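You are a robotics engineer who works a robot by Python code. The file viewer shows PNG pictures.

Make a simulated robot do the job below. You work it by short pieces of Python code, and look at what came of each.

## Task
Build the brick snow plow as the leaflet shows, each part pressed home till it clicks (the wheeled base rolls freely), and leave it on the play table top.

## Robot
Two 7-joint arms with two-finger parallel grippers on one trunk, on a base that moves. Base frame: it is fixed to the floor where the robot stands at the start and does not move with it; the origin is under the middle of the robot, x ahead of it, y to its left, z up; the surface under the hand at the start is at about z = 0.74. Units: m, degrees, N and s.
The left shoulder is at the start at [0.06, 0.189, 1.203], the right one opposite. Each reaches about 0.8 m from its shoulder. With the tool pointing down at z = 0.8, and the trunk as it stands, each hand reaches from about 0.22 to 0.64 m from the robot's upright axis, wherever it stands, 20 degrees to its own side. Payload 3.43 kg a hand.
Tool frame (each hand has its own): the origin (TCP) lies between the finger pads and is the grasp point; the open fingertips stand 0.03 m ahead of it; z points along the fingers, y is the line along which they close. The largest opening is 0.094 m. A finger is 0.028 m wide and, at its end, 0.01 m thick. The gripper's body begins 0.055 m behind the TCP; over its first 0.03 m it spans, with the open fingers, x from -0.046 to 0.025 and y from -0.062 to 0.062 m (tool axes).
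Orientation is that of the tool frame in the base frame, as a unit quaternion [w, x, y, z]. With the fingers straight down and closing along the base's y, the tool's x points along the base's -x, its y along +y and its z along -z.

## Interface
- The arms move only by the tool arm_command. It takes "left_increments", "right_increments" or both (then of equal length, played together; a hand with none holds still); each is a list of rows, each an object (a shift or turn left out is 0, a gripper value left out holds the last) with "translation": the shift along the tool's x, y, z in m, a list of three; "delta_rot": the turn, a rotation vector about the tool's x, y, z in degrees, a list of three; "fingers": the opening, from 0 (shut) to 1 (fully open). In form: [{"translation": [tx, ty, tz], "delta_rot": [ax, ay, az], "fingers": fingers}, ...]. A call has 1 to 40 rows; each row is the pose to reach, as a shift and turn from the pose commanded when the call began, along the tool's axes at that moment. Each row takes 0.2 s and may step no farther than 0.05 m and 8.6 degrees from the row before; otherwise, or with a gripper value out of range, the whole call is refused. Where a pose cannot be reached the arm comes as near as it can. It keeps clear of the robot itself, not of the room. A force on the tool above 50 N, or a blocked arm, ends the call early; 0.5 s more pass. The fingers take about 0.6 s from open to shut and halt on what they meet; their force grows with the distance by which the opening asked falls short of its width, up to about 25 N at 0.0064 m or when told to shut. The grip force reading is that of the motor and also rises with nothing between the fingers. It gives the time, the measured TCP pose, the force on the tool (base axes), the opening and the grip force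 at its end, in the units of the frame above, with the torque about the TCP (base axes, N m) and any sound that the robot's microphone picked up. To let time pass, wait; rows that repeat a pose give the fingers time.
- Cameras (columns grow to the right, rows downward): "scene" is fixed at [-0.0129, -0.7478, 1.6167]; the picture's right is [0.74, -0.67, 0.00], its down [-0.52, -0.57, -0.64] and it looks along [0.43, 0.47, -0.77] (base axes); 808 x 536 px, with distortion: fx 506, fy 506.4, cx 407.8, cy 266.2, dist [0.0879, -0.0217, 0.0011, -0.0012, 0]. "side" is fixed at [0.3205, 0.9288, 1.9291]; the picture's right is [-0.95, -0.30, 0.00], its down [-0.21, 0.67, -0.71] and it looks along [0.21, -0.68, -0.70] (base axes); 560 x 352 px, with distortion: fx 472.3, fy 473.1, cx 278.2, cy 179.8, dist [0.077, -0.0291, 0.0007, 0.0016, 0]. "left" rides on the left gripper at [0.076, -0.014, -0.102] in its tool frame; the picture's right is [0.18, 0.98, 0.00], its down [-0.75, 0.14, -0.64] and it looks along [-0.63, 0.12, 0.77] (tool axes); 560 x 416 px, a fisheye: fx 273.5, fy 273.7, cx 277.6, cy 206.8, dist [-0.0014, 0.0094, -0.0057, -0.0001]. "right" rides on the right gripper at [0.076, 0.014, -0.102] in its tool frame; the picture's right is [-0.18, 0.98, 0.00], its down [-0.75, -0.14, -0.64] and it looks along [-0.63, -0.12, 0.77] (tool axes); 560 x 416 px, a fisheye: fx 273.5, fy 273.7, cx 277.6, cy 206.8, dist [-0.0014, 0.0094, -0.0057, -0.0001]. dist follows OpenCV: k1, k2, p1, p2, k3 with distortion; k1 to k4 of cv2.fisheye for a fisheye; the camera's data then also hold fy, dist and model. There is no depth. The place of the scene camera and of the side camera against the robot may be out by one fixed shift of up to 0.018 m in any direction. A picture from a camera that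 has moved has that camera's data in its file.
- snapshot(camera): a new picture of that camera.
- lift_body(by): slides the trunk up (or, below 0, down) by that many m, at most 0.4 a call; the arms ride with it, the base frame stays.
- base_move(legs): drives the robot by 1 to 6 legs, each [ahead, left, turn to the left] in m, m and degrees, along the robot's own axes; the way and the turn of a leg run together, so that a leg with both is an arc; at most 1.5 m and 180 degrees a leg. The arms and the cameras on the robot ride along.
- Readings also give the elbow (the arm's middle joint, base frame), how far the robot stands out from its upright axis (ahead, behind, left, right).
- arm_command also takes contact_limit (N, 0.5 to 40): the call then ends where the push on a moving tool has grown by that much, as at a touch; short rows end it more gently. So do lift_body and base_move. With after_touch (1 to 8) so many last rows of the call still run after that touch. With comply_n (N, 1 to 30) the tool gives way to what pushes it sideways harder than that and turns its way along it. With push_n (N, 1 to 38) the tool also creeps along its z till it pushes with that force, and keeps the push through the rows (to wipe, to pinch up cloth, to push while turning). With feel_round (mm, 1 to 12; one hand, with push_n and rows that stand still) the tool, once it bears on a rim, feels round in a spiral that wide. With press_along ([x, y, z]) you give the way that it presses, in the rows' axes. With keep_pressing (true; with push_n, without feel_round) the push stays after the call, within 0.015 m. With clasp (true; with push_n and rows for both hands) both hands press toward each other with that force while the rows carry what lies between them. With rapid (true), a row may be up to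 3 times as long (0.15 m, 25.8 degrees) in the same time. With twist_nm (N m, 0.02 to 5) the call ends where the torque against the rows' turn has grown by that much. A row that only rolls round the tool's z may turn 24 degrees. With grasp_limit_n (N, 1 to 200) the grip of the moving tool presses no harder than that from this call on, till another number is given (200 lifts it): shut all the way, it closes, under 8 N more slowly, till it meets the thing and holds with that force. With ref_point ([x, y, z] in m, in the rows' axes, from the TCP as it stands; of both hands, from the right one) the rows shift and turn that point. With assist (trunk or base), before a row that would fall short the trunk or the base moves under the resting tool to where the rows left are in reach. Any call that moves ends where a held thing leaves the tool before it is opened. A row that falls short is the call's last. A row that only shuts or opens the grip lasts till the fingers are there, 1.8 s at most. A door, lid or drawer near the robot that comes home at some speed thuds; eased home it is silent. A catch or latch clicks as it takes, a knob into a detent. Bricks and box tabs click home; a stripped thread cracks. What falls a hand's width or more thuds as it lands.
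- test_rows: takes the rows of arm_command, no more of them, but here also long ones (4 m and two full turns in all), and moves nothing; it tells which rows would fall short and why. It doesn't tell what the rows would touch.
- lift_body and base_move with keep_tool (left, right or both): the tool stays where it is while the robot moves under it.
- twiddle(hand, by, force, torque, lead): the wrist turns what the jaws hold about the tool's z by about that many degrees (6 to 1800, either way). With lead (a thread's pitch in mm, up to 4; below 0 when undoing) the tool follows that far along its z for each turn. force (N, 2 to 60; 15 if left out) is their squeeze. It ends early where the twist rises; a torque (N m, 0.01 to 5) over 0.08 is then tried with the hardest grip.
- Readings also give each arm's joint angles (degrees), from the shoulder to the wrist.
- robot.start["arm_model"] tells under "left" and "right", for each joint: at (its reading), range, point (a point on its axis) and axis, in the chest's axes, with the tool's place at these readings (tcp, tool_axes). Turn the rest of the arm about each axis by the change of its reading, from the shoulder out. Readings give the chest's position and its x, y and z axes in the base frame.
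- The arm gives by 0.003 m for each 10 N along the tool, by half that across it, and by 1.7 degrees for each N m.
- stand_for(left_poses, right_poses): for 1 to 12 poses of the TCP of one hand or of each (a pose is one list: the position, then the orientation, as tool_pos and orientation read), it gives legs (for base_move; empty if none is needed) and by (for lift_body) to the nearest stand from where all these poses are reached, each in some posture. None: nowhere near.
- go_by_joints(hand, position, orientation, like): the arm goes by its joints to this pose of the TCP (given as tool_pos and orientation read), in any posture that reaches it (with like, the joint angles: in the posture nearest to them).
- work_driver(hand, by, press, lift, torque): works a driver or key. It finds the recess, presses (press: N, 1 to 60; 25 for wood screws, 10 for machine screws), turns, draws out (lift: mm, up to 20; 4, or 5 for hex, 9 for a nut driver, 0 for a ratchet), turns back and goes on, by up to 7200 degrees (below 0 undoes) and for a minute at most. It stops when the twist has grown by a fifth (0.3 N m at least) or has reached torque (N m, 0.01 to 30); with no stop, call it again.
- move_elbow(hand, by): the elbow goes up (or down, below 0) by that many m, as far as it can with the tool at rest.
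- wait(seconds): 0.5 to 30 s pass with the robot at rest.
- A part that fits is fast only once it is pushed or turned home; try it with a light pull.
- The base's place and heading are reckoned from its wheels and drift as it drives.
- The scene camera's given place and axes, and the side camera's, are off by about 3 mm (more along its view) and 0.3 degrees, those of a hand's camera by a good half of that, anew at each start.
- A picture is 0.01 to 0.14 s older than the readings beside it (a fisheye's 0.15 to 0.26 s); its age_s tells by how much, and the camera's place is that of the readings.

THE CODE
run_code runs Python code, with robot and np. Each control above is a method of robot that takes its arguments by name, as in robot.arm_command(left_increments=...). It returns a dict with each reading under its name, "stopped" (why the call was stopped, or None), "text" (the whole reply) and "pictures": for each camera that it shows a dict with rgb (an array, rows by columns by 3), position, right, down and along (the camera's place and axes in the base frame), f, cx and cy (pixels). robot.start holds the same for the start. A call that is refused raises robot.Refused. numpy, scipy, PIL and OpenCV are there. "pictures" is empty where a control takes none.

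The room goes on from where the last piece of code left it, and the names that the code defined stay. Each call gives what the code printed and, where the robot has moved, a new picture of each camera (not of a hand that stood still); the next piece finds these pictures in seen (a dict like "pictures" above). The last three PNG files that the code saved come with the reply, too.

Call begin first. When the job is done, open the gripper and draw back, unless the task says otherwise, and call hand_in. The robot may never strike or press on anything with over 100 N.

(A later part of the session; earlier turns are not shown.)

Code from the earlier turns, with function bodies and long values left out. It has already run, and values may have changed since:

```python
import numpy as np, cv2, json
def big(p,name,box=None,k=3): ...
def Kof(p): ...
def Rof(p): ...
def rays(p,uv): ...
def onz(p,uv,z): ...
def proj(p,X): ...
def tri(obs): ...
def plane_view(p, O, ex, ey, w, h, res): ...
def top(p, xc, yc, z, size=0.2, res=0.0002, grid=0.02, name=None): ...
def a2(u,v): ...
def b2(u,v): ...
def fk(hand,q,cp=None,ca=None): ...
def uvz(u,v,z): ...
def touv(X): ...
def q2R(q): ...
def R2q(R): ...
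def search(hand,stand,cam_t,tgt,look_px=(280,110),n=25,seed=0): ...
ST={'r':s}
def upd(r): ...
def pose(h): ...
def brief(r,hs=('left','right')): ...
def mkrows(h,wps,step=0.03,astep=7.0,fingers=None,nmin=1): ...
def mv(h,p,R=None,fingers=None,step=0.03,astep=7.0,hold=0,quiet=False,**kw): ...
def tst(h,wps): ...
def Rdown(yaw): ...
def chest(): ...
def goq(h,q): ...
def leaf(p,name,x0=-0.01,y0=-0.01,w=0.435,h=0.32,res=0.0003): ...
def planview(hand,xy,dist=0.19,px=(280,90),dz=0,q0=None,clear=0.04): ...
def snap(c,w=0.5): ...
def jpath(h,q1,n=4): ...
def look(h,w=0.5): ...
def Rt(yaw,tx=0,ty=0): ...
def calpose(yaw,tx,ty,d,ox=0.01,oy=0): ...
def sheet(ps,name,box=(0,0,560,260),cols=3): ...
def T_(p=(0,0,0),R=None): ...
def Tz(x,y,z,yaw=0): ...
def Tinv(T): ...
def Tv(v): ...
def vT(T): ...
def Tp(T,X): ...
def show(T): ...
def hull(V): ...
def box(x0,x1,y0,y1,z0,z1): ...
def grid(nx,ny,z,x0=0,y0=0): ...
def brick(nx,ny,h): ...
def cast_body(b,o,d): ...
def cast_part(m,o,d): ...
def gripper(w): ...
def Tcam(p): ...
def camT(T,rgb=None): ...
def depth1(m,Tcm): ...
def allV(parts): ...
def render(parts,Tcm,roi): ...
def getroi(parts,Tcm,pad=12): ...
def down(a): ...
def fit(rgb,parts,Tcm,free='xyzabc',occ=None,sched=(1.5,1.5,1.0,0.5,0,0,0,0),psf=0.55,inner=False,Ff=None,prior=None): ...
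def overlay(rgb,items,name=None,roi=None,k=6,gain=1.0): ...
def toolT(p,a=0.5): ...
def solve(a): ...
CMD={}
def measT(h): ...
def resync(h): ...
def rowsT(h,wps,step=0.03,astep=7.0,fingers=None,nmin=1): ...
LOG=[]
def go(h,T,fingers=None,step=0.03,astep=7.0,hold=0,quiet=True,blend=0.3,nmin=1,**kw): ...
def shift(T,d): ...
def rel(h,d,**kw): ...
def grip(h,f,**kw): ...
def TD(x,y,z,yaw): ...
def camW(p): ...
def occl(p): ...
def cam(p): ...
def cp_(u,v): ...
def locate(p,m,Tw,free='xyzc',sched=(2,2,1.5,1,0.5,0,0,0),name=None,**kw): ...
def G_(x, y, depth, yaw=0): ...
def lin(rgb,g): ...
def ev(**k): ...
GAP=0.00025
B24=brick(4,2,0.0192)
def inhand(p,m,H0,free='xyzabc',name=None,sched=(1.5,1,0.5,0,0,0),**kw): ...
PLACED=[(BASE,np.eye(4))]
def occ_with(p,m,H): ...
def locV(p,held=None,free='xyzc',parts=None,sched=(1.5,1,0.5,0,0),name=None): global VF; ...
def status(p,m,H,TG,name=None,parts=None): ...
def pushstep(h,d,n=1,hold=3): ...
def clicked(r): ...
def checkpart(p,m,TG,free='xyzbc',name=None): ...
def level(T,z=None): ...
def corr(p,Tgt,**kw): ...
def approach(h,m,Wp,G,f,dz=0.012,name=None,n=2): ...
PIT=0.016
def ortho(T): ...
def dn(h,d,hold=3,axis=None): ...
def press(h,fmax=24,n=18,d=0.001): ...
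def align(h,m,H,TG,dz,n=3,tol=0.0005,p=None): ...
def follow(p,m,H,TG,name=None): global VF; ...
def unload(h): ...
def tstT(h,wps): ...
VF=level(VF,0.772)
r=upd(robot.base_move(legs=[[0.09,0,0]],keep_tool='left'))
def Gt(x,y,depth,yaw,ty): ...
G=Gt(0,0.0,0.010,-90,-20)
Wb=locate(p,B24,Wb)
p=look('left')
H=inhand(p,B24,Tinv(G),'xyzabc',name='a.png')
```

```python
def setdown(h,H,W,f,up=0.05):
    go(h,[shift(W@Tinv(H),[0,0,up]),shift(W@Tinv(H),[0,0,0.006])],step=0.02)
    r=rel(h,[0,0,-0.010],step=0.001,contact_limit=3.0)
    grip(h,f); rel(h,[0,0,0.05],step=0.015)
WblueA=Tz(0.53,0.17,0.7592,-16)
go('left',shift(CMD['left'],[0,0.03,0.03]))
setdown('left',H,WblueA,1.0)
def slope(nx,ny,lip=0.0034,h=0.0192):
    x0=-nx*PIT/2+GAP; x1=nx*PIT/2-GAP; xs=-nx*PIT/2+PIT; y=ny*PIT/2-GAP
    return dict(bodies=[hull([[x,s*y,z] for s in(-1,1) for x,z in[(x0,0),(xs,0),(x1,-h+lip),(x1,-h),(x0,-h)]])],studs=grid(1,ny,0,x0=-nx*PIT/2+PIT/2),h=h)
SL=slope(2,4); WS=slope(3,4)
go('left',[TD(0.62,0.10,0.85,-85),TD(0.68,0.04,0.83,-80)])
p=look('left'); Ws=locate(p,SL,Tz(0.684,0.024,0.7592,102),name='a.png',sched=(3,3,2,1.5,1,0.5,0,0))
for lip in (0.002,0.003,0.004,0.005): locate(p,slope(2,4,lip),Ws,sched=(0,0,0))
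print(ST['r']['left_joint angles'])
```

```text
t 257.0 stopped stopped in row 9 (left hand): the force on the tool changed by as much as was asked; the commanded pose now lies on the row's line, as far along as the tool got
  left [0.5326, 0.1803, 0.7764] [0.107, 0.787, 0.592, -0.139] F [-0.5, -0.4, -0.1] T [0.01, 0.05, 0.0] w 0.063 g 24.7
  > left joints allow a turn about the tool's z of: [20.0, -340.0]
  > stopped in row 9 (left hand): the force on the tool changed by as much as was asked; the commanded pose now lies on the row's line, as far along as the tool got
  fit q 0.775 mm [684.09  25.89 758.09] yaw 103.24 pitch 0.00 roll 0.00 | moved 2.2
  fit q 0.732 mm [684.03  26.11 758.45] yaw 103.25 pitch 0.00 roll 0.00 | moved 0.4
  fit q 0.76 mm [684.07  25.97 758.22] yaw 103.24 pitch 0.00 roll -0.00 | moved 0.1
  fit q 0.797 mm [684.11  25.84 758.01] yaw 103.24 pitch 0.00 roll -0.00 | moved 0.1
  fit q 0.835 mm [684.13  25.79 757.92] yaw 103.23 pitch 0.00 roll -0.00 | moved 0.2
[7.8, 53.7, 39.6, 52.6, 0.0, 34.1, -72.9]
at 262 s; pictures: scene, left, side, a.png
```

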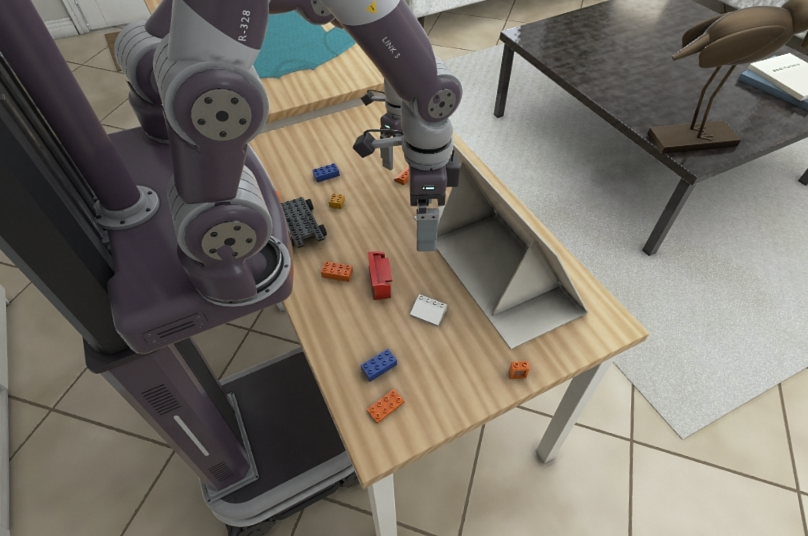

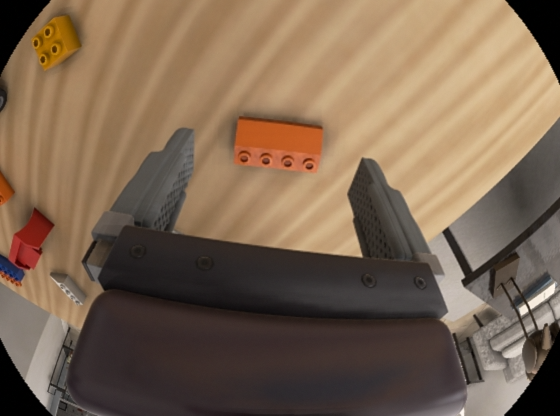

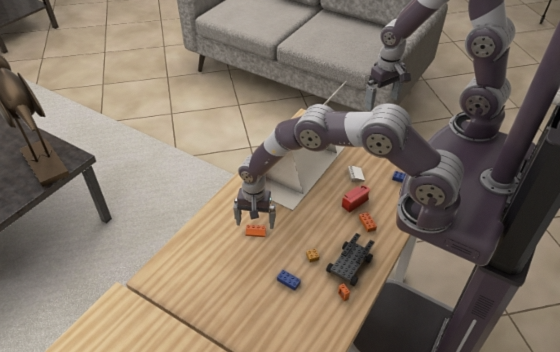

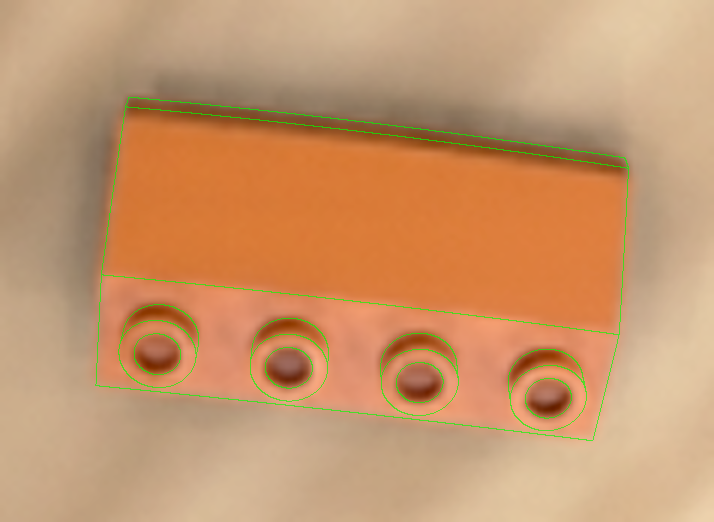

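```python
for lip in (0.0055,0.006,0.0064,0.007): locate(p,slope(2,4,lip),Ws,sched=(0,0,0))
SL=slope(2,4,0.006); WS=slope(3,4,0.006)
G=G_(-0.002,0,0.015,180)
p,Ws=approach('left',SL,Ws,G,1.0,dz=0.025,n=1)
grip('left',0,quiet=False)
rel('left',[0,0,0.04],step=0.01)
p=look('left'); H=inhand(p,SL,Tinv(G),'xyzabc')
Wslope=Tz(0.55,0.27,0.7592,90)
go('left',shift(CMD['left'],[0,0.03,0.03]))
setdown('left',H,Wslope,1.0)
go('left',TD(0.52,0.22,0.90,-90))
r=upd(robot.base_move(legs=[[-0.10,0,0]],keep_tool='left')); brief(r); resync('left'); resync('right')
print(r['robot x, y, heading'],r['chest position'])
```

```text
fit q 0.85 mm [684.12  25.81 757.95] yaw 103.24 pitch 0.00 roll -0.00 | moved 0.2
  fit q 0.86 mm [684.09  25.91 758.1 ] yaw 103.23 pitch 0.00 roll -0.00 | moved 0.0
  fit q 0.864 mm [684.06  26.03 758.31] yaw 103.23 pitch 0.00 roll -0.00 | moved 0.3
  fit q 0.862 mm [683.97  26.28 758.72] yaw 103.25 pitch 0.00 roll -0.00 | moved 0.7
  fit q 0.841 mm [685.4   26.78 758.28] yaw 103.21 pitch 0.00 roll -0.00 | moved 1.6
  corr (tool) mm [ 0.47  1.14 24.8 ] deg [0. 0. 0.]
  fit q 0.825 mm [684.48  26.29 758.27] yaw 103.22 pitch 0.00 roll -0.00 | moved 1.0
  tool vs. grasp mm [-0.77 -0.07  0.3 ] yaw 0.04 pitch -0.08 roll -0.00 TCP [0.685  0.0236 0.773 ]
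t 266.0 stopped None
  left [0.6841, 0.0231, 0.773] [0.0, 0.621, 0.783, 0.0] F [0.7, 1.2, -0.1] T [-0.05, 0.01, 0.03] w 0.0628 g 25.1
  > left joints allow a turn about the tool's z of: [100.0, -240.0]
  inhand q 0.778 change (part axes): mm [0.85 0.19 0.4 ] yaw 0.01 pitch 0.19 roll 0.02
t 274.8 stopped stopped in row 9 (left hand): the force on the tool changed by as much as was asked; the commanded pose now lies on the row's line, as far along as the tool got
  left [0.551, 0.2641, 0.7734] [0.001, 0.708, 0.706, 0.001] F [1.1, -1.1, 0.4] T [-0.03, 0.02, 0.04] w 0.0628 g 25.1
  > left joints allow a turn about the tool's z of: [50.0, -280.0]
  > stopped in row 9 (left hand): the force on the tool changed by as much as was asked; the commanded pose now lies on the row's line, as far along as the tool got
t 280.7 stopped None
  left [0.5191, 0.2226, 0.9] [-0.002, 0.708, 0.707, 0.001] F [-0.3, -0.3, 0.1] T [0.03, -0.01, 0.02] w 0.0939 g 0.0
  right [0.2914, -0.3263, 1.0803] [-0.002, 0.344, 0.939, 0.0] F [-0.6, 0.3, 0.1] T [0.01, -0.02, -0.03] w 0.0939 g 0.1
[0.0143, -0.0468, -14.9] [0.0147, -0.0426, 1.1897]
at 281 s; pictures: scene, right, left, side
```

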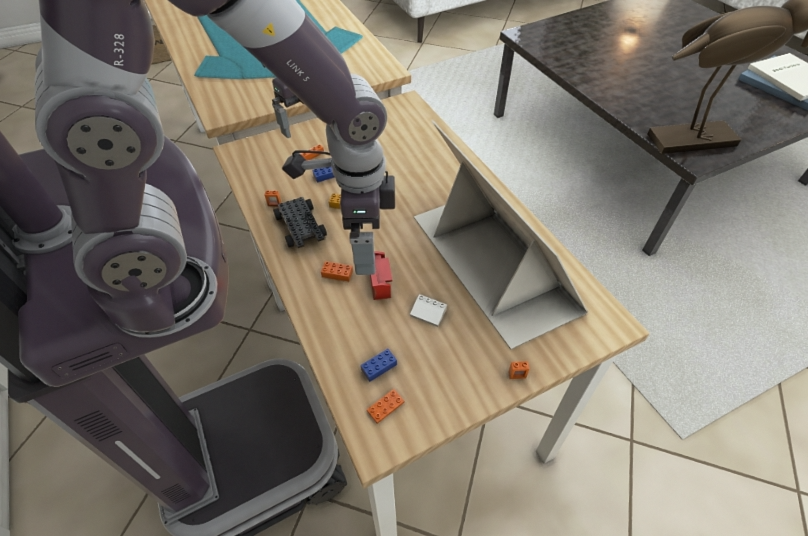

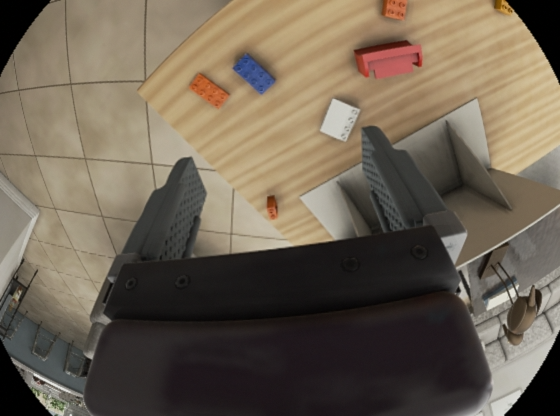

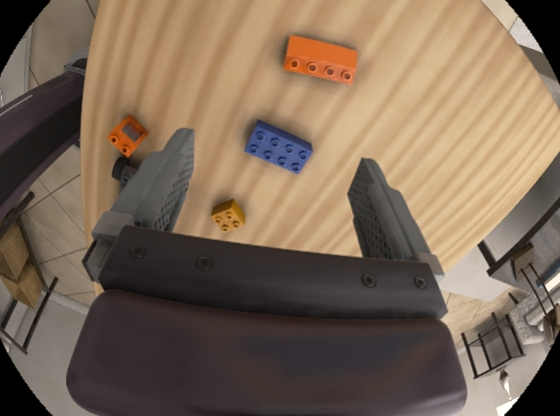

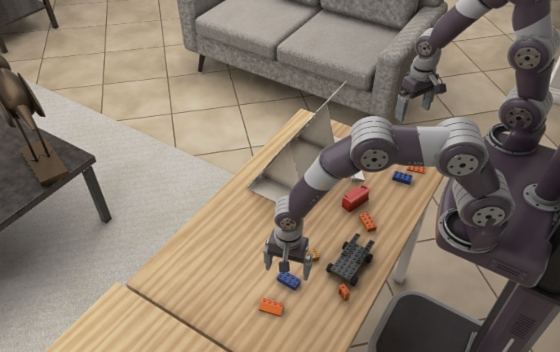

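```python
SL=slope(2,4,0.0064); WS=slope(3,4,0.0064)
WIDE=(3,3,2,1.5,1,0.5,0,0)
def pick(h,m,W,G,f=1.0,dz=0.025,name='a.png',free='xyzabc',lift=0.04):
    go(h,shift(W@G,[0,0,0.06]),fingers=f,step=0.02)
    p=look(h); C=camW(p); T,info=fit(p['rgb'],m,Tinv(C)@W,'xyzc',occl(p),sched=WIDE); W1=C@T
    print('  first fit',info['q'],show(W1))
    if info['q']<0.5 or abs(W1[2,3]-W[2,3])>0.003:
        overlay(p['rgb'],[(m,T,(0,255,0))],name,k=4); raise Exception('doubtful fit')
    p,W1=approach(h,m,W1,G,f,dz=dz,n=1)
    r=grip(h,0); print('  width',r[h+'_gripper_width'],r[h+'_contact_force'])
    rel(h,[0,0,lift],step=0.01)
    p=look(h); inhand(p,m,Tinv(G),'xyzc'); return inhand(p,m,Tinv(G),free,name=name)
def bring(h,m,H,TG,via=(),up=0.06,dz=0.014,name='b.png'):
    T=VF@TG@Tinv(H); zt=max(T[2,3]+up,CMD[h][2,3])
    A=CMD[h].copy(); A[2,3]=zt; B=T.copy(); B[2,3]=zt
    for w in [A]+list(via)+[B]: go(h,w,step=0.025)
    go(h,shift(T,[0,0,dz+0.012]),step=0.012)
    p=look(h); locV(p,(m,H),sched=WIDE); corr(p,shift(VF@TG@Tinv(H),[0,0,dz]))
    p=look(h); status(p,m,H,TG,name); return p
G=G_(0,0,0.0075,-90)
H=pick('left',B24,Tz(0.53,0.17,0.7585,-16),G)
TG=Tz(-0.032,0.016,0.0192,180)
p=bring('left',B24,H,TG)
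```

```text
first fit 0.777 mm [529.71 171.73 758.48] yaw -16.29 pitch 0.00 roll -0.00
  fit q 0.782 mm [529.25 170.92 759.01] yaw -16.22 pitch -0.00 roll -0.00 | moved 1.1
  corr (tool) mm [ 0.2  -0.81 24.62] deg [ 0.   -0.   -0.01]
  fit q 0.751 mm [529.84 171.38 759.6 ] yaw -16.23 pitch 0.00 roll -0.00 | moved 1.0
  tool vs. grasp mm [ 0.31 -1.19  0.01] yaw 0.03 pitch -0.03 roll -0.28 TCP [0.5288 0.172  0.7821]
  width 0.0622 [-0.4, 0.6, -0.1]
  inhand q 0.737 change (part axes): mm [-0.09 -0.16 -0.39] yaw 0.17 pitch 0.00 roll 0.00
  inhand q 0.737 change (part axes): mm [-0.1  -0.16 -0.38] yaw 0.12 pitch 0.10 roll 0.04
  vehicle q 0.487 mm [373.01  60.95 771.31] yaw -106.22 pitch 0.00 roll 0.00 | change mm [-1.79  1.06 -0.69] yaw 0.56 pitch 0.00 roll 0.00
  corr (tool) mm [-1.34  0.64 12.96] deg [-0.    0.   -0.72]
  vehicle q 0.669 mm [373.4   61.2  771.36] yaw -106.53 pitch 0.00 roll -0.00 | change mm [-0.35  0.3   0.05] yaw -0.30 pitch 0.00 roll -0.00
  part rel. target mm [-1.04  0.47 14.5 ] yaw 0.55 pitch 0.03 roll 0.11
at 295 s; pictures: scene, left, side, a.png, b.png
```

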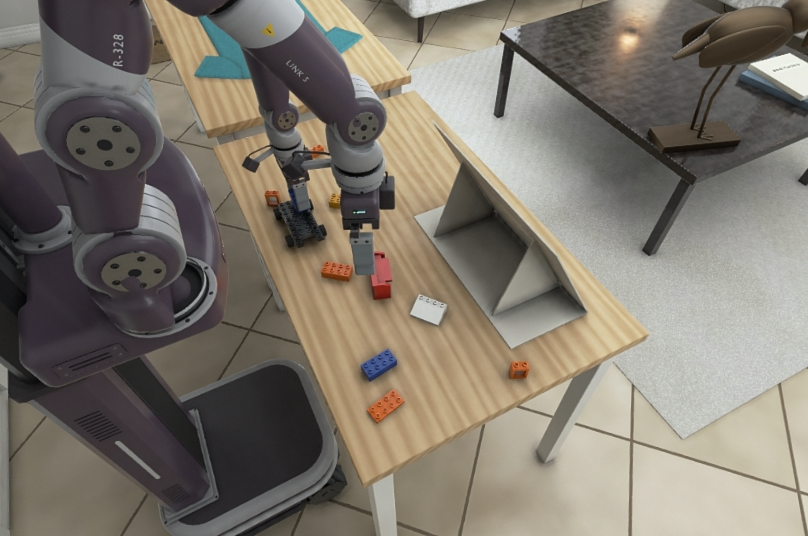

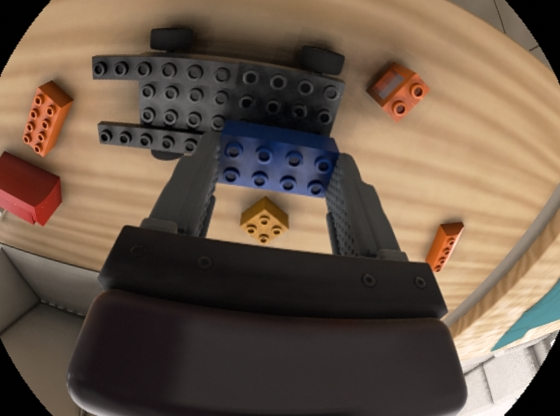

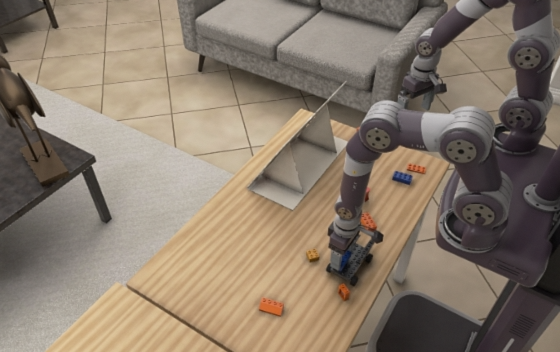

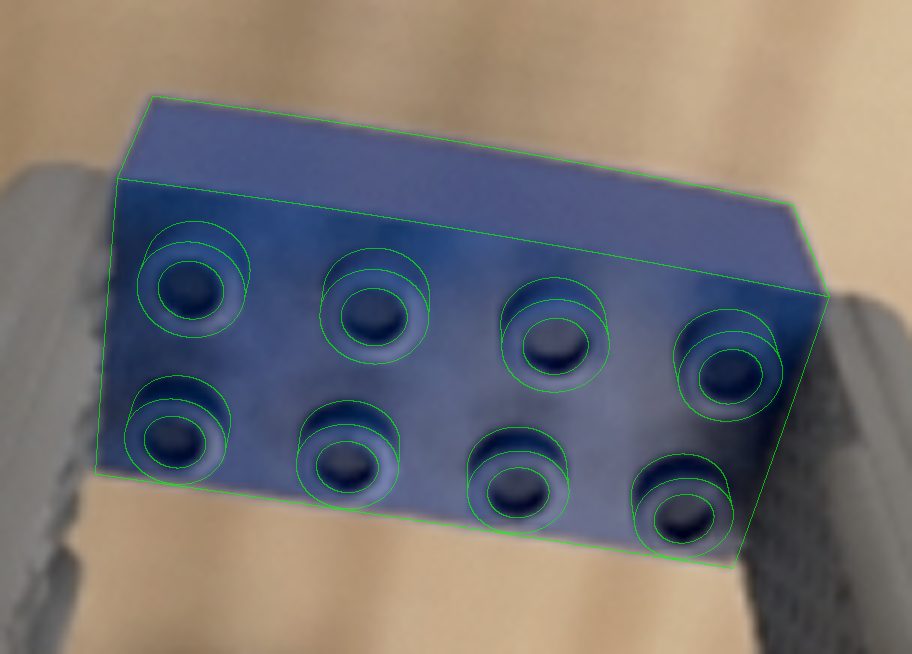

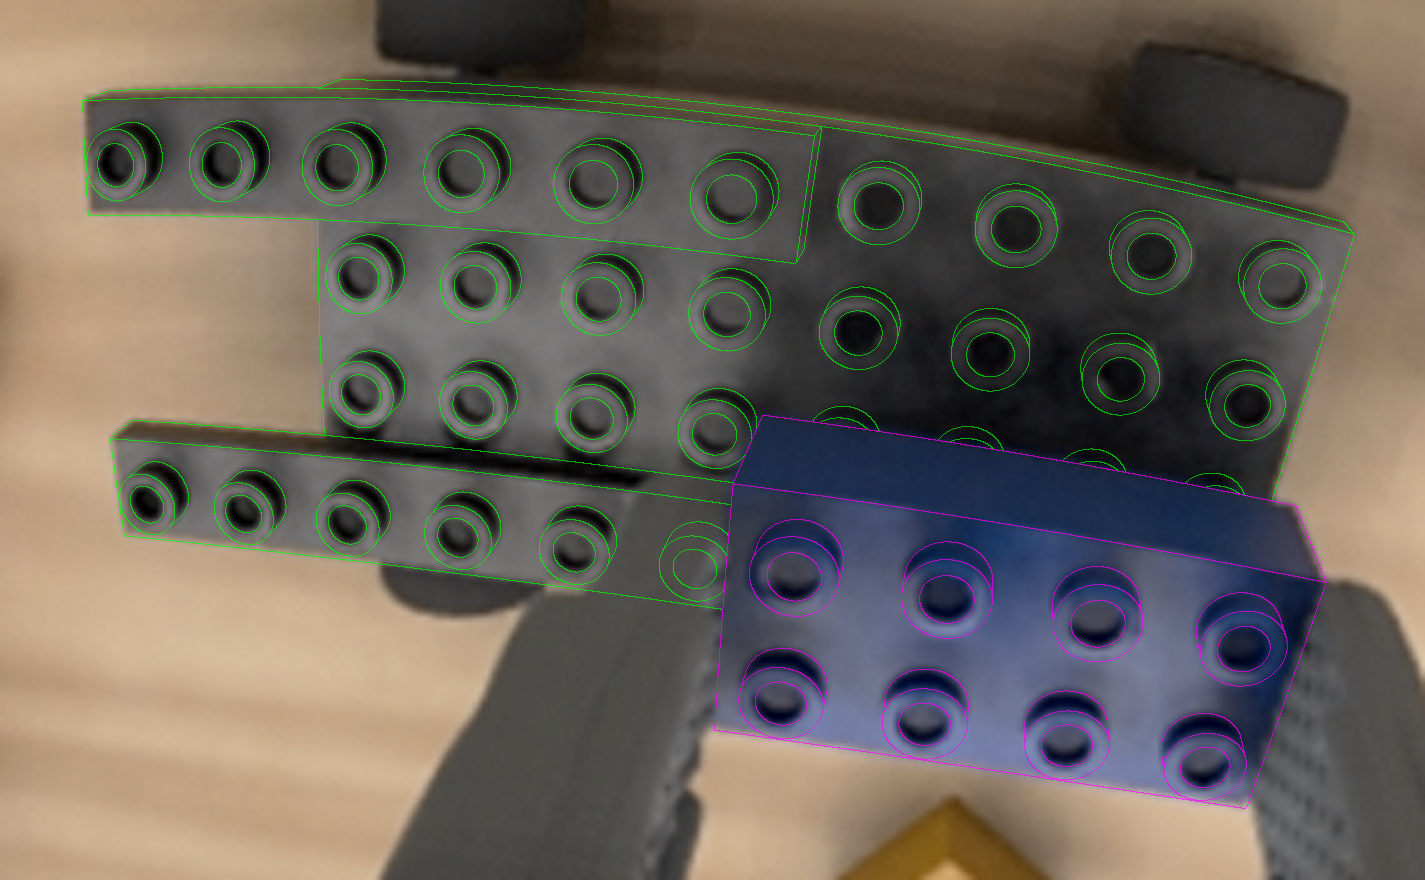

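```python
def qstatus(p,m,H,TG,parts=None):
    global VF
    C=camW(p); T,info=fit(p['rgb'],parts or PLACED,Tinv(C)@VF,'xyzc',occ_with(p,m,H),sched=(1.5,0.7,0,0))
    VF=C@T; E=Tinv(VF@TG)@toolT(p)@H; v=vT(E); A=(TG[:3,:3]@v[:3])
    print('  q %.2f err(veh) mm %s yaw %.2f tilt %.2f %.2f Fz %.1f'%(info['q'],(A*1000).round(2),np.degrees(v[5]),np.degrees(v[3]),np.degrees(v[4]),p['Fz']))
    return A,np.degrees(v[5]),info['q']
def look(h,w=0.5):
    r=upd(robot.wait(seconds=w)); rr=robot.snapshot(camera=h); p=dict(rr['pictures'][h])
    p['tp'],p['tR']=pose(h); p['hand']=h; p['w']=r[h+'_gripper_width']; p['Fz']=r[h+'_contact_force'][2]
    if 'heard' in r['text']: print([l for l in r['text'].split('\n') if 'heard' in l])
    return p
def lower(h,m,H,TG,z0,bias=(0,0),zb=0.006,tol=0.0004,n=16,parts=None):
    """down to light contact, with the lateral error within tol; bias (vehicle axes) is kept above zb"""
    for i in range(n):
        p=look(h); A,yaw,q=qstatus(p,m,H,TG,parts)
        if q<0.35: print('poor fit'); return False,p
        b=np.array(bias) if A[2]>zb else np.zeros(2)
        e=A[:2]-b; good=np.abs(e).max()<tol and abs(yaw)<0.45
        touch=p['Fz']>2.2
        if touch and np.abs(A[:2]).max()<tol*1.15 and abs(yaw)<0.5 and A[2]<0.0052: return True,p
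        if touch: dz=0.001+p['Fz']*0.0003
        elif A[2]>z0+0.0012: dz=z0-A[2]
        elif good or (A[2]<zb and np.abs(e).max()<2*tol and A[2]>0.005): dz=-0.0013
        else: dz=0
        g=0.9 if np.abs(e).max()>0.0015 else 0.6
        d=VF[:3,:3]@np.r_[-g*e,dz]; c=(CMD[h]@H)[:3,3]
        Rz=Tz(0,0,0,-yaw*(0.7 if abs(yaw)>0.2 else 0))
        T=shift(T_(c)@Rz@T_(-c)@CMD[h],d)
        rows=rowsT(h,[T],0.003); rows+=[rows[-1]]
        r=upd(robot.arm_command(**{h+'_increments':rows})); CMD[h]=T
        if r['stopped'] or 'heard' in r['text']: brief(r,[h])
        if r['stopped']: resync(h); return False,p
    return False,p
ok,p=lower('left',B24,H,TG,0.0078,bias=(-0.0003,0))
if ok:
    print('click',press('left',fmax=32))
    p=look('left'); follow(p,B24,H,TG,'a.png')
```

```text
q 0.67 err(veh) mm [ 1.01 -0.36 14.53] yaw 0.55 tilt 0.11 0.03 Fz -0.2
  q 0.68 err(veh) mm [1.26 0.92 7.15] yaw 0.03 tilt 0.23 0.06 Fz -1.0
  q 0.67 err(veh) mm [-0.18 -0.47  6.88] yaw 0.00 tilt 0.28 0.11 Fz -0.7
  q 0.69 err(veh) mm [-0.27  0.22  6.12] yaw 0.01 tilt 0.23 0.12 Fz -0.2
  q 0.68 err(veh) mm [ 0.13 -0.31  5.39] yaw 0.03 tilt 0.25 0.07 Fz -0.7
  q 0.67 err(veh) mm [-0.2   0.36  3.32] yaw -0.12 tilt 0.13 0.06 Fz 0.3
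  q 0.69 err(veh) mm [-0.25  0.27  3.16] yaw -0.07 tilt 0.14 0.06 Fz 2.9
   z [0.3992, 0.0875, 0.8173] F [1.1, -0.4, 4.9] T [0.0, -0.02, 0.02] w 0.0622  
   z [0.3992, 0.0875, 0.8173] F [-0.2, -0.3, 4.4] T [0.06, -0.02, -0.02] w 0.0622  
   z [0.3991, 0.0869, 0.8172] F [-0.1, 0.6, 7.9] T [0.02, 0.02, 0.02] w 0.0622  
   z [0.3973, 0.0866, 0.8175] F [-2.3, 0.5, 10.9] T [0.05, 0.04, 0.01] w 0.0622  
   z [0.3975, 0.0871, 0.8174] F [-2.0, 1.3, 13.3] T [0.09, 0.08, 0.01] w 0.0622  
   z [0.3974, 0.0868, 0.8172] F [-2.8, 0.9, 17.3] T [0.09, 0.1, -0.01] w 0.0622  
   z [0.3973, 0.0865, 0.8171] F [-1.8, 0.2, 18.8] T [0.08, 0.15, 0.02] w 0.0622  
   z [0.3975, 0.0872, 0.8141] F [-0.8, 0.7, 18.1] T [0.03, 0.03, 0.03] w 0.0622  
   z [0.3981, 0.0872, 0.813] F [-0.9, 0.9, 16.5] T [0.05, -0.01, -0.02] w 0.0622 ['heard: click'] 
click True
  vehicle q 0.688 mm [373.34  60.65 771.24] yaw -106.32 pitch 0.00 roll 0.00 | change mm [ 0.18 -0.25 -0.68] yaw 0.04 pitch 0.00 roll -0.00
  part rel. target mm [ 0.19 -0.31 -0.58] yaw -0.04 pitch 0.08 roll 0.12
at 313 s; pictures: scene, left, side, a.png
```

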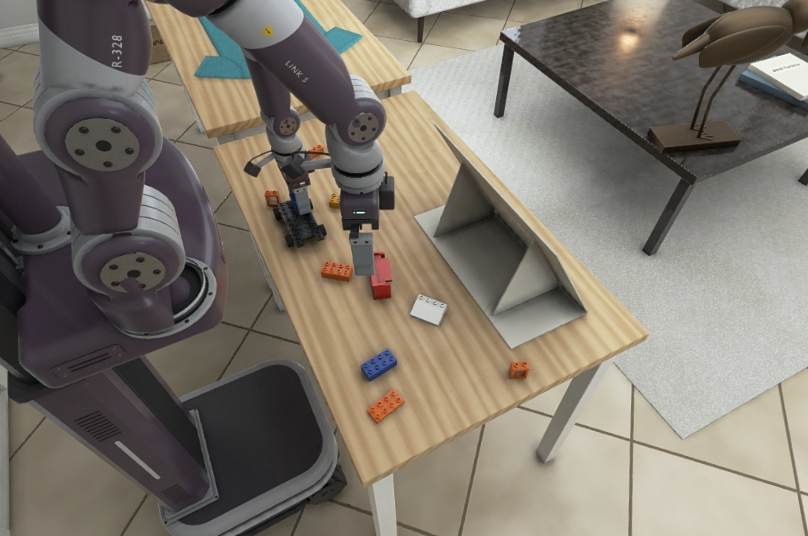

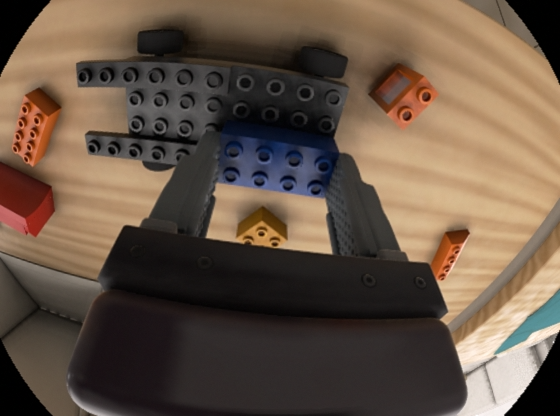

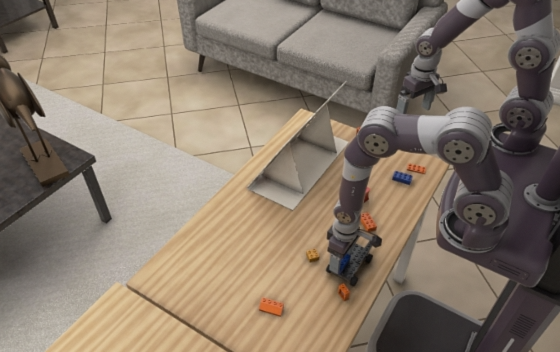

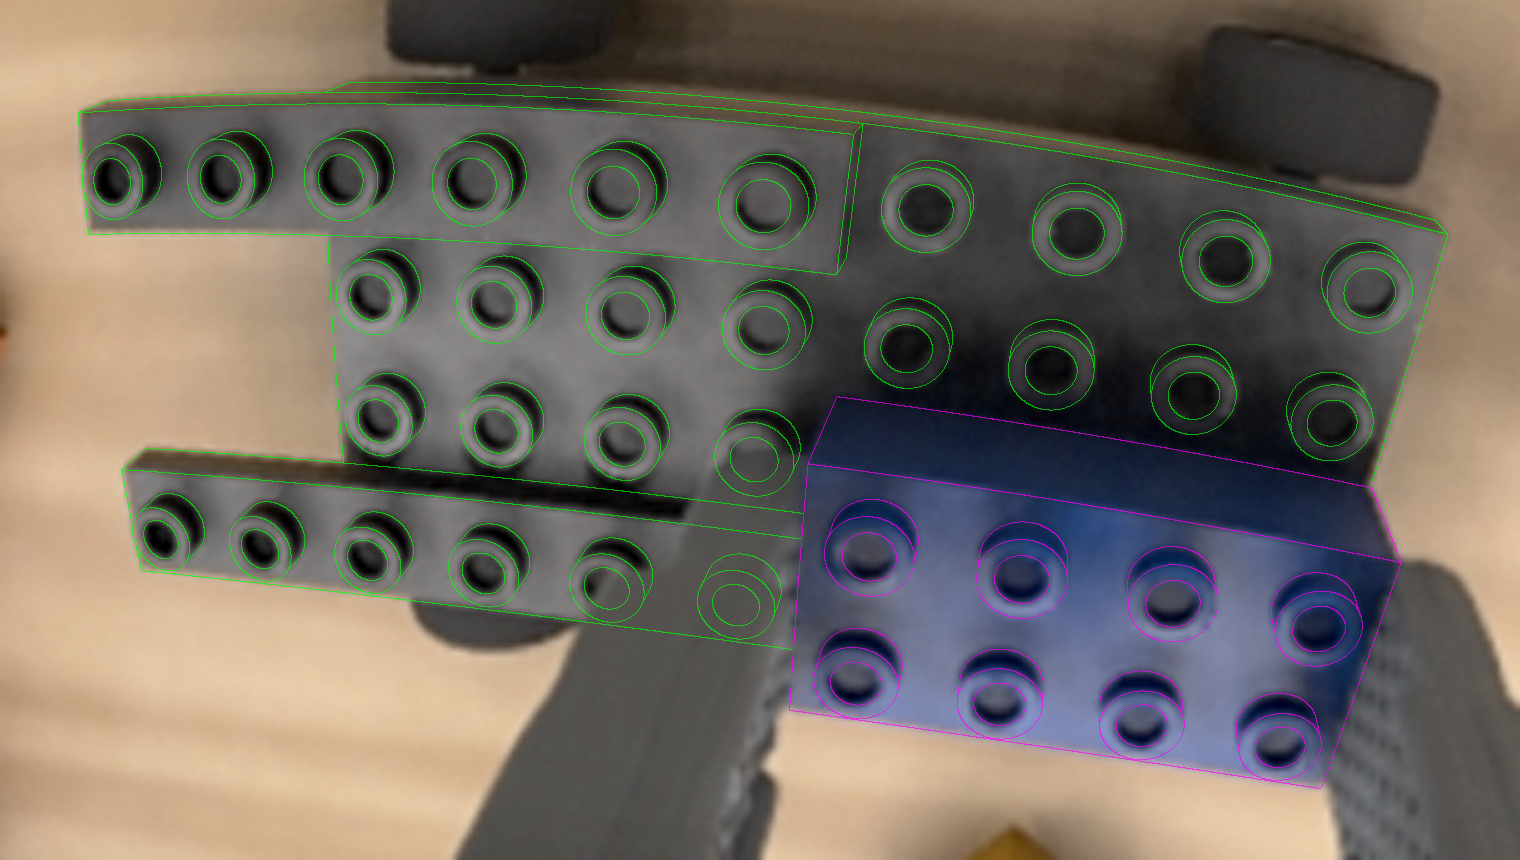

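```python
def release(h,w,up=0.05):
    unload(h); grip(h,min(1,(w+0.010)/0.094),hold=2); rel(h,[0,0,up],step=0.01)
dn('left',0.001)
release('left',0.064)
C=camW(p)
for inner in (False,True):
    Hx=inhand(p,B24,H,'xyzc',sched=(0,0,0),inner=inner)
    T,info=fit(p['rgb'],PLACED,Tinv(C)@VF,'xyzc',occ_with(p,B24,H),sched=(0,0,0),inner=inner)
    print(inner,show(Tinv(C@T@TG)@toolT(p)@Hx))
PLACED.append((B24,TG))
p=look('left'); locV(p,sched=(2,1.5,1,0.5,0,0),name='a.png'); checkpart(p,B24,TG,'xyzc')
go('left',[shift(CMD['left'],[0,0,0.06]),TD(0.47,0.30,0.98,-15)])
go('right',[TD(0.28,-0.35,0.92,-60),TD(0.265,-0.355,0.86,-90)],fingers=1)
p=look('right'); top(cam(p),0.25,-0.39,0.759,(0.16,0.24),0.0003,0.02,'b.png');
```

```text
z [0.3983, 0.0877, 0.813] F [0.3, 0.7, 19.4] T [0.07, 0.02, 0.01] w 0.0622  
   z [0.3974, 0.0874, 0.8135] F [-0.7, -0.1, 1.6] T [0.04, -0.07, -0.02] w 0.0622  
unloaded 1.2
  inhand q 0.67 change (part axes): mm [-0.16  0.26  0.73] yaw 0.03 pitch 0.00 roll 0.00
False mm [ 0.03 -0.05  0.15] yaw -0.02 pitch 0.08 roll 0.12
  inhand q 0.749 change (part axes): mm [-0.16  0.28  0.75] yaw 0.01 pitch 0.00 roll 0.00
True mm [ 0.03 -0.04  0.13] yaw -0.03 pitch 0.08 roll 0.12
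  vehicle q 0.677 mm [373.11  60.75 770.53] yaw -106.44 pitch 0.00 roll 0.00 | change mm [-0.03 -0.25 -0.72] yaw -0.12 pitch 0.00 roll 0.00
  part vs. plan q 0.875 mm [-0.03  0.23  0.66] yaw 0.08 pitch 0.00 roll 0.00
at 326 s; pictures: scene, right, left, side, a.png, b.png
```

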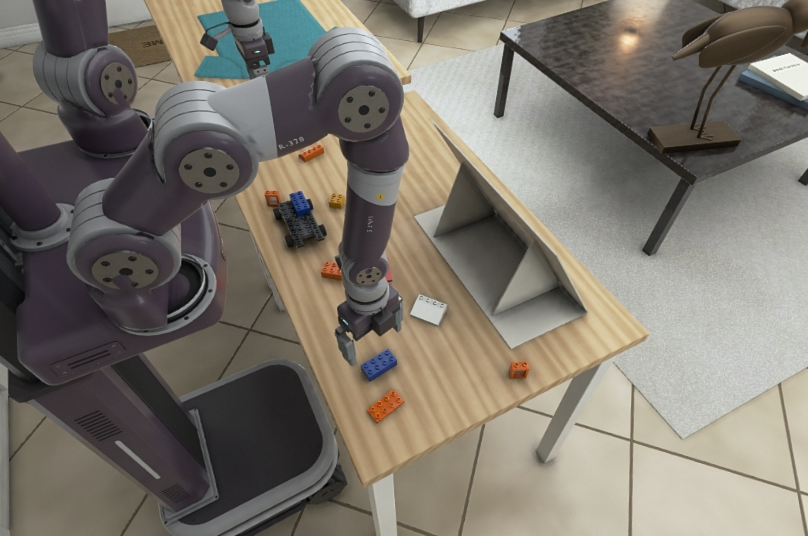

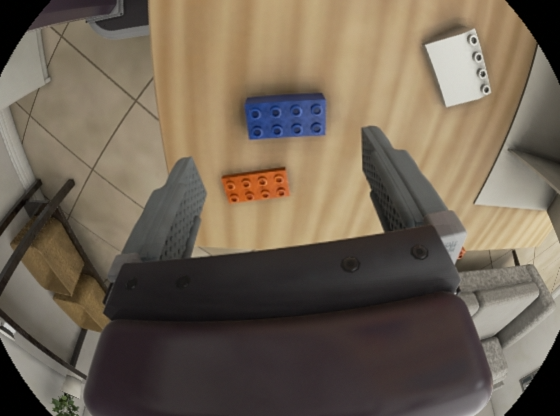

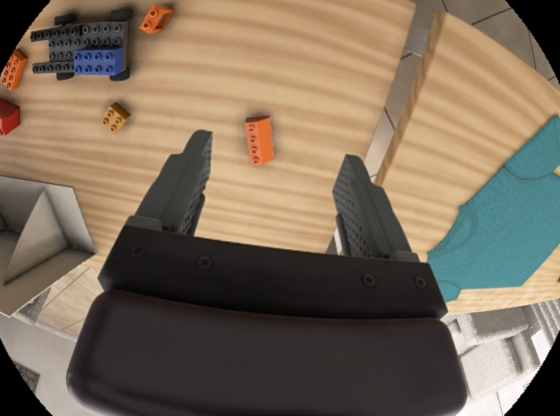

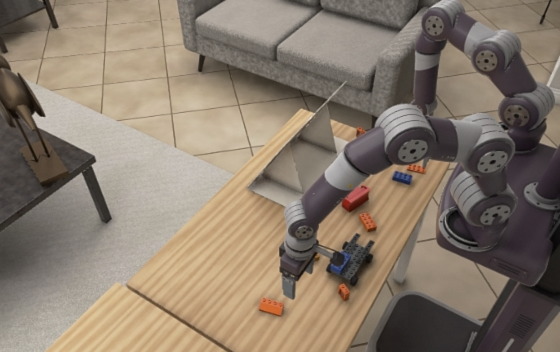

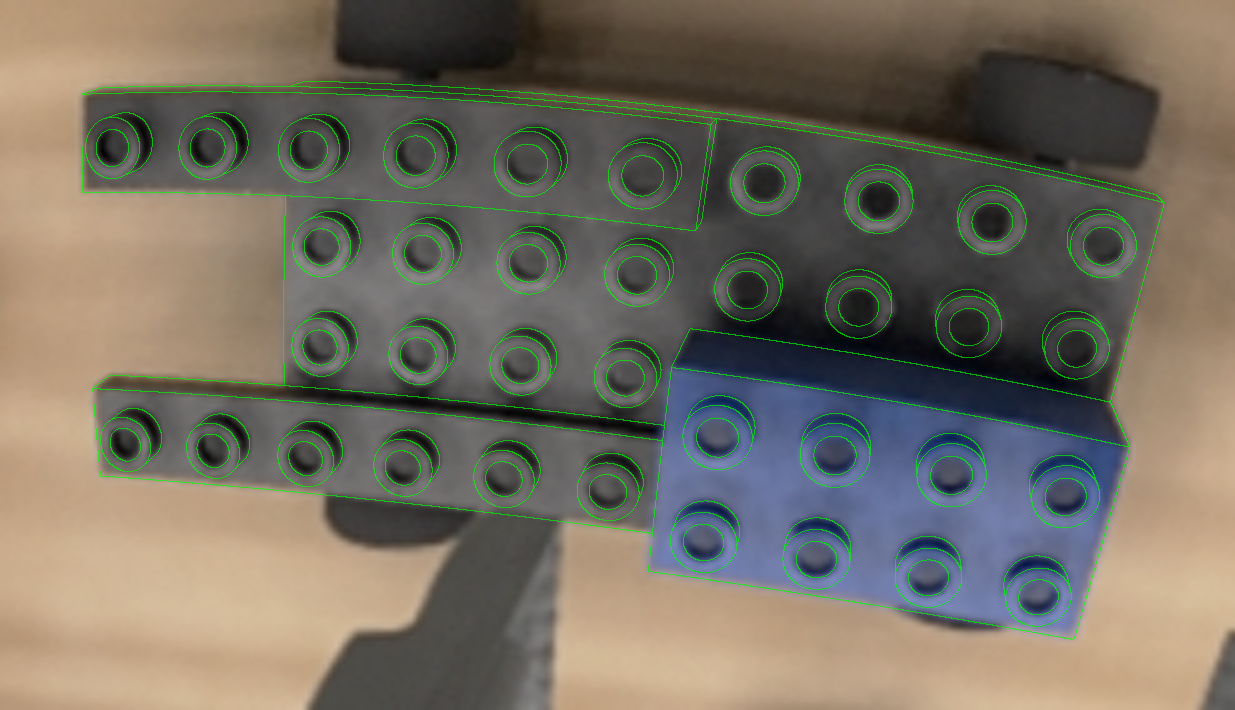

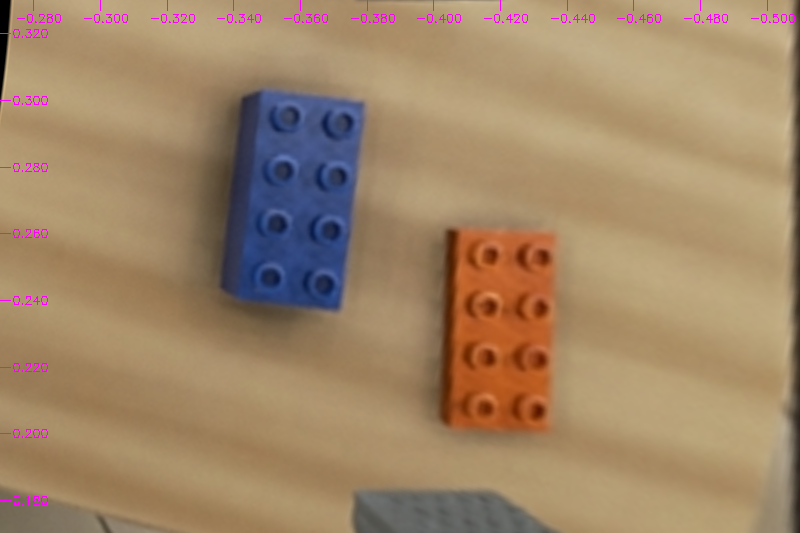

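```python
VF=level(VF,0.7715)
G=G_(0,0,0.0075,-90)
H=pick('right',B24,Tz(0.270,-0.360,0.7592,-6.5),G)
TG=Tz(-0.032,-0.016,0.0192,180)
p=bring('right',B24,H,TG,dz=0.027)
H2=inhand(p,B24,H,'xyzc',sched=(0,0,0),inner=True)
```

```text
first fit 0.779 mm [ 270.03 -360.95  759.2 ] yaw -7.06 pitch 0.00 roll -0.00
  fit q 0.772 mm [ 270.04 -361.35  758.86] yaw -6.99 pitch 0.00 roll 0.00 | moved 0.5
  corr (tool) mm [-0.6  -0.82 25.38] deg [-0.   -0.    0.08]
  fit q 0.754 mm [ 269.89 -360.57  759.45] yaw -7.03 pitch 0.00 roll 0.00 | moved 1.0
  tool vs. grasp mm [-1.79 -0.42 -0.51] yaw -0.09 pitch 0.24 roll -0.04 TCP [ 0.2693 -0.3623  0.7825]
  width 0.0624 [-0.2, -0.5, 2.0]
  inhand q 0.597 change (part axes): mm [-0.    1.5  -0.94] yaw 0.09 pitch 0.00 roll -0.00
  inhand q 0.282 change (part axes): mm [-0.4   0.67 -0.78] yaw 0.29 pitch -0.12 roll 3.91
OFF right [ 2.9 -1.9  2. ] [ 0.5 -3.6 -0. ]
t 339.7 stopped None
  right [0.3629, 0.0956, 0.8718] [0.064, 0.145, 0.987, -0.015] F [0.0, -0.3, -0.5] T [-0.01, -0.01, 0.02] w 0.0624 g 24.9
  > right joints allow a turn about the tool's z of: [0.0, 0.0]
OFF right [  2.4  -1.2 -19.3] [ 0.7 -3.5 -0. ]
t 340.1 stopped None
  right [0.3622, 0.0966, 0.8721] [0.063, 0.145, 0.987, -0.016] F [-0.3, -0.4, -0.6] T [-0.02, -0.02, 0.01] w 0.0624 g 24.8
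  > right hand out of reach, approached as far as the arm can: row 1 (row 1: joint 5 at its end (1 is at the shoulder); short by 0.009 m and 3.0 degrees)
  > right joints allow a turn about the tool's z of: [0.0, 0.0]
  vehicle q 0.799 mm [371.95  61.18 771.28] yaw -106.54 pitch 0.00 roll -0.00 | change mm [-0.08 -1.23 -0.22] yaw -0.10 pitch -0.00 roll -0.00
  corr (tool) mm [ 2.01  1.92 30.99] deg [-0.5   3.26  0.19]
OFF right [  3.2  -2.8 -50.1] [ 1.2 -6.8 -0.2]
t 340.9 stopped None
  right [0.3622, 0.0965, 0.872] [0.063, 0.145, 0.987, -0.016] F [0.3, 0.2, -0.2] T [-0.01, -0.02, 0.0] w 0.0624 g 25.0
  > right hand out of reach, approached as far as the arm can: row 1 (row 1: joint 5 at its end (1 is at the shoulder); short by 0.008 m and 1.0 degrees)
  > right joints allow a turn about the tool's z of: [0.0, 0.0]
  vehicle q 0.802 mm [371.91  61.17 771.26] yaw -106.54 pitch -0.00 roll -0.00 | change mm [ 0.02 -0.03 -0.02] yaw -0.00 pitch -0.00 roll -0.00
  part rel. target mm [-1.78  0.61 58.13] yaw 0.14 pitch 0.57 roll -3.50
  inhand q 0.562 change (part axes): mm [0.32 1.11 0.69] yaw -0.14 pitch 0.00 roll -0.00
at 341 s; pictures: scene, right, side, a.png, b.png
```

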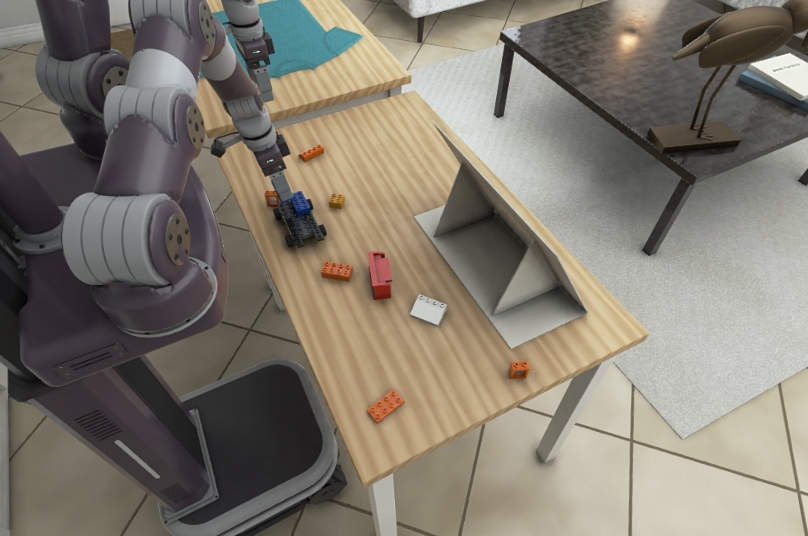

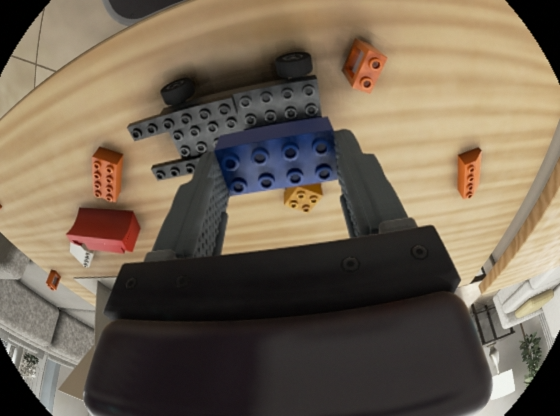

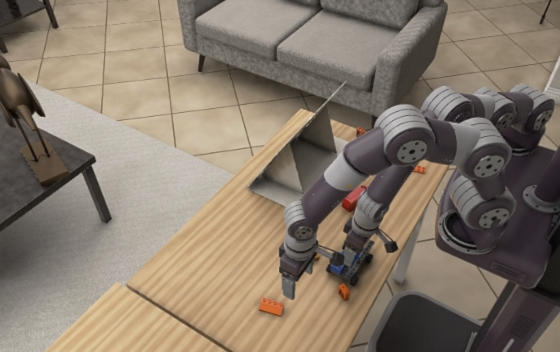

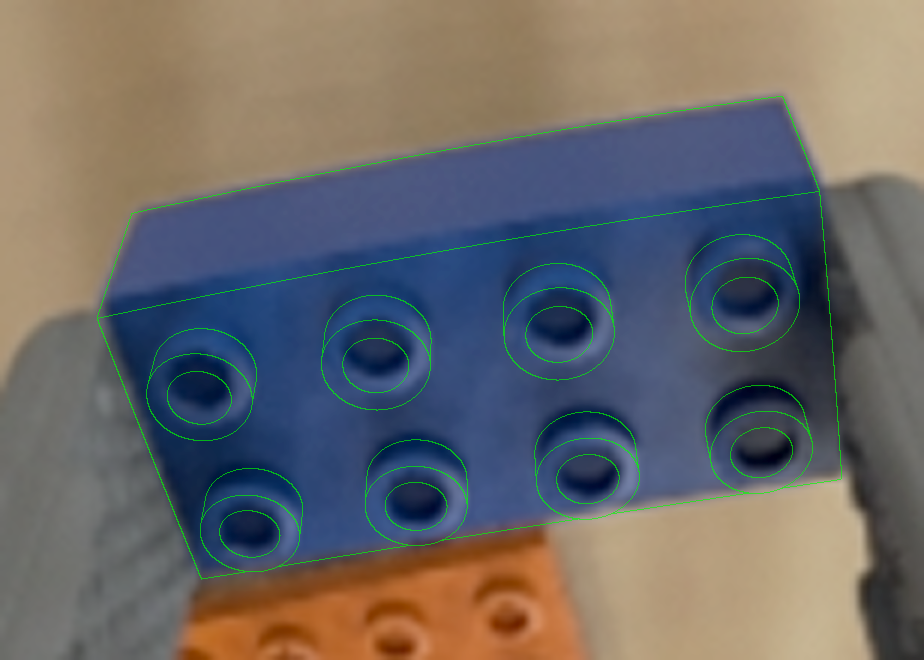

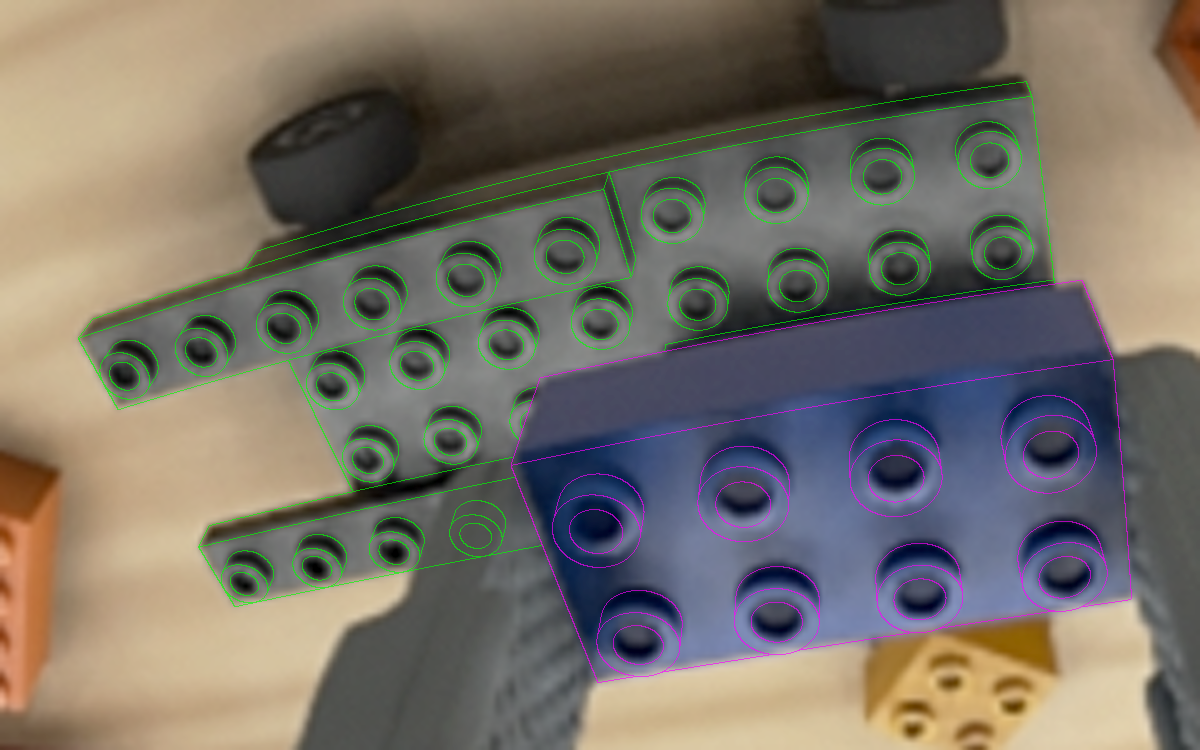

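```python
print(ST['r']['right_joint angles'],ST['r']['right_elbow'],ST['r']['chest position'])
for t in LOG[-6:]: print([l for l in t.split('\n') if l.startswith(('right_joint','right_tool'))])
H=inhand(p,B24,Tinv(G),'xyzc',sched=(2,2,1.5,1,1,0.5,0,0,0))
H1=inhand(p,B24,H,'xyzabc',sched=(0.5,0,0,0,0),name='a.png')
H1=inhand(p,B24,H,'xyzabc',sched=(0.5,0,0,0,0),inner=True)
```

```text
[-62.4, 72.3, -16.0, 94.0, 164.9, -27.7, -102.6] [0.2268, -0.016, 1.295] [0.0147, -0.0408, 1.1859]
['right_tool_pos: [0.2689, -0.3626, 0.783]', 'right_joint angles: [11.6, 62.1, 19.0, 112.1, -1.2, -13.2, 71.6]']
['right_tool_pos: [0.269, -0.3605, 0.8201]', 'right_joint angles: [11.5, 54.7, 18.5, 117.8, -1.1, -10.9, 71.6]']
['right_tool_pos: [0.2674, -0.3606, 0.8734]', 'right_joint angles: [11.5, 44.7, 16.9, 124.7, -1.6, -6.5, 72.2]']
['right_tool_pos: [0.3629, 0.0956, 0.8718]', 'right_joint angles: [-62.4, 72.3, -16.0, 94.1, 164.9, -27.5, -102.5]']
['right_tool_pos: [0.3622, 0.0966, 0.8721]', 'right_joint angles: [-62.4, 72.3, -16.0, 93.9, 165.0, -27.7, -102.6]']
['right_tool_pos: [0.3622, 0.0965, 0.872]', 'right_joint angles: [-62.4, 72.3, -16.0, 94.0, 164.9, -27.7, -102.6]']
  inhand q 0.576 change (part axes): mm [-0.07  1.48 -0.37] yaw -0.01 pitch 0.00 roll 0.00
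  inhand q 0.578 change (part axes): mm [-0.   -0.07 -0.08] yaw 0.10 pitch -0.19 roll -0.37
  inhand q 0.757 change (part axes): mm [-0.   -0.09 -0.1 ] yaw 0.12 pitch -0.25 roll -0.52
at 341 s; pictures: a.png
```

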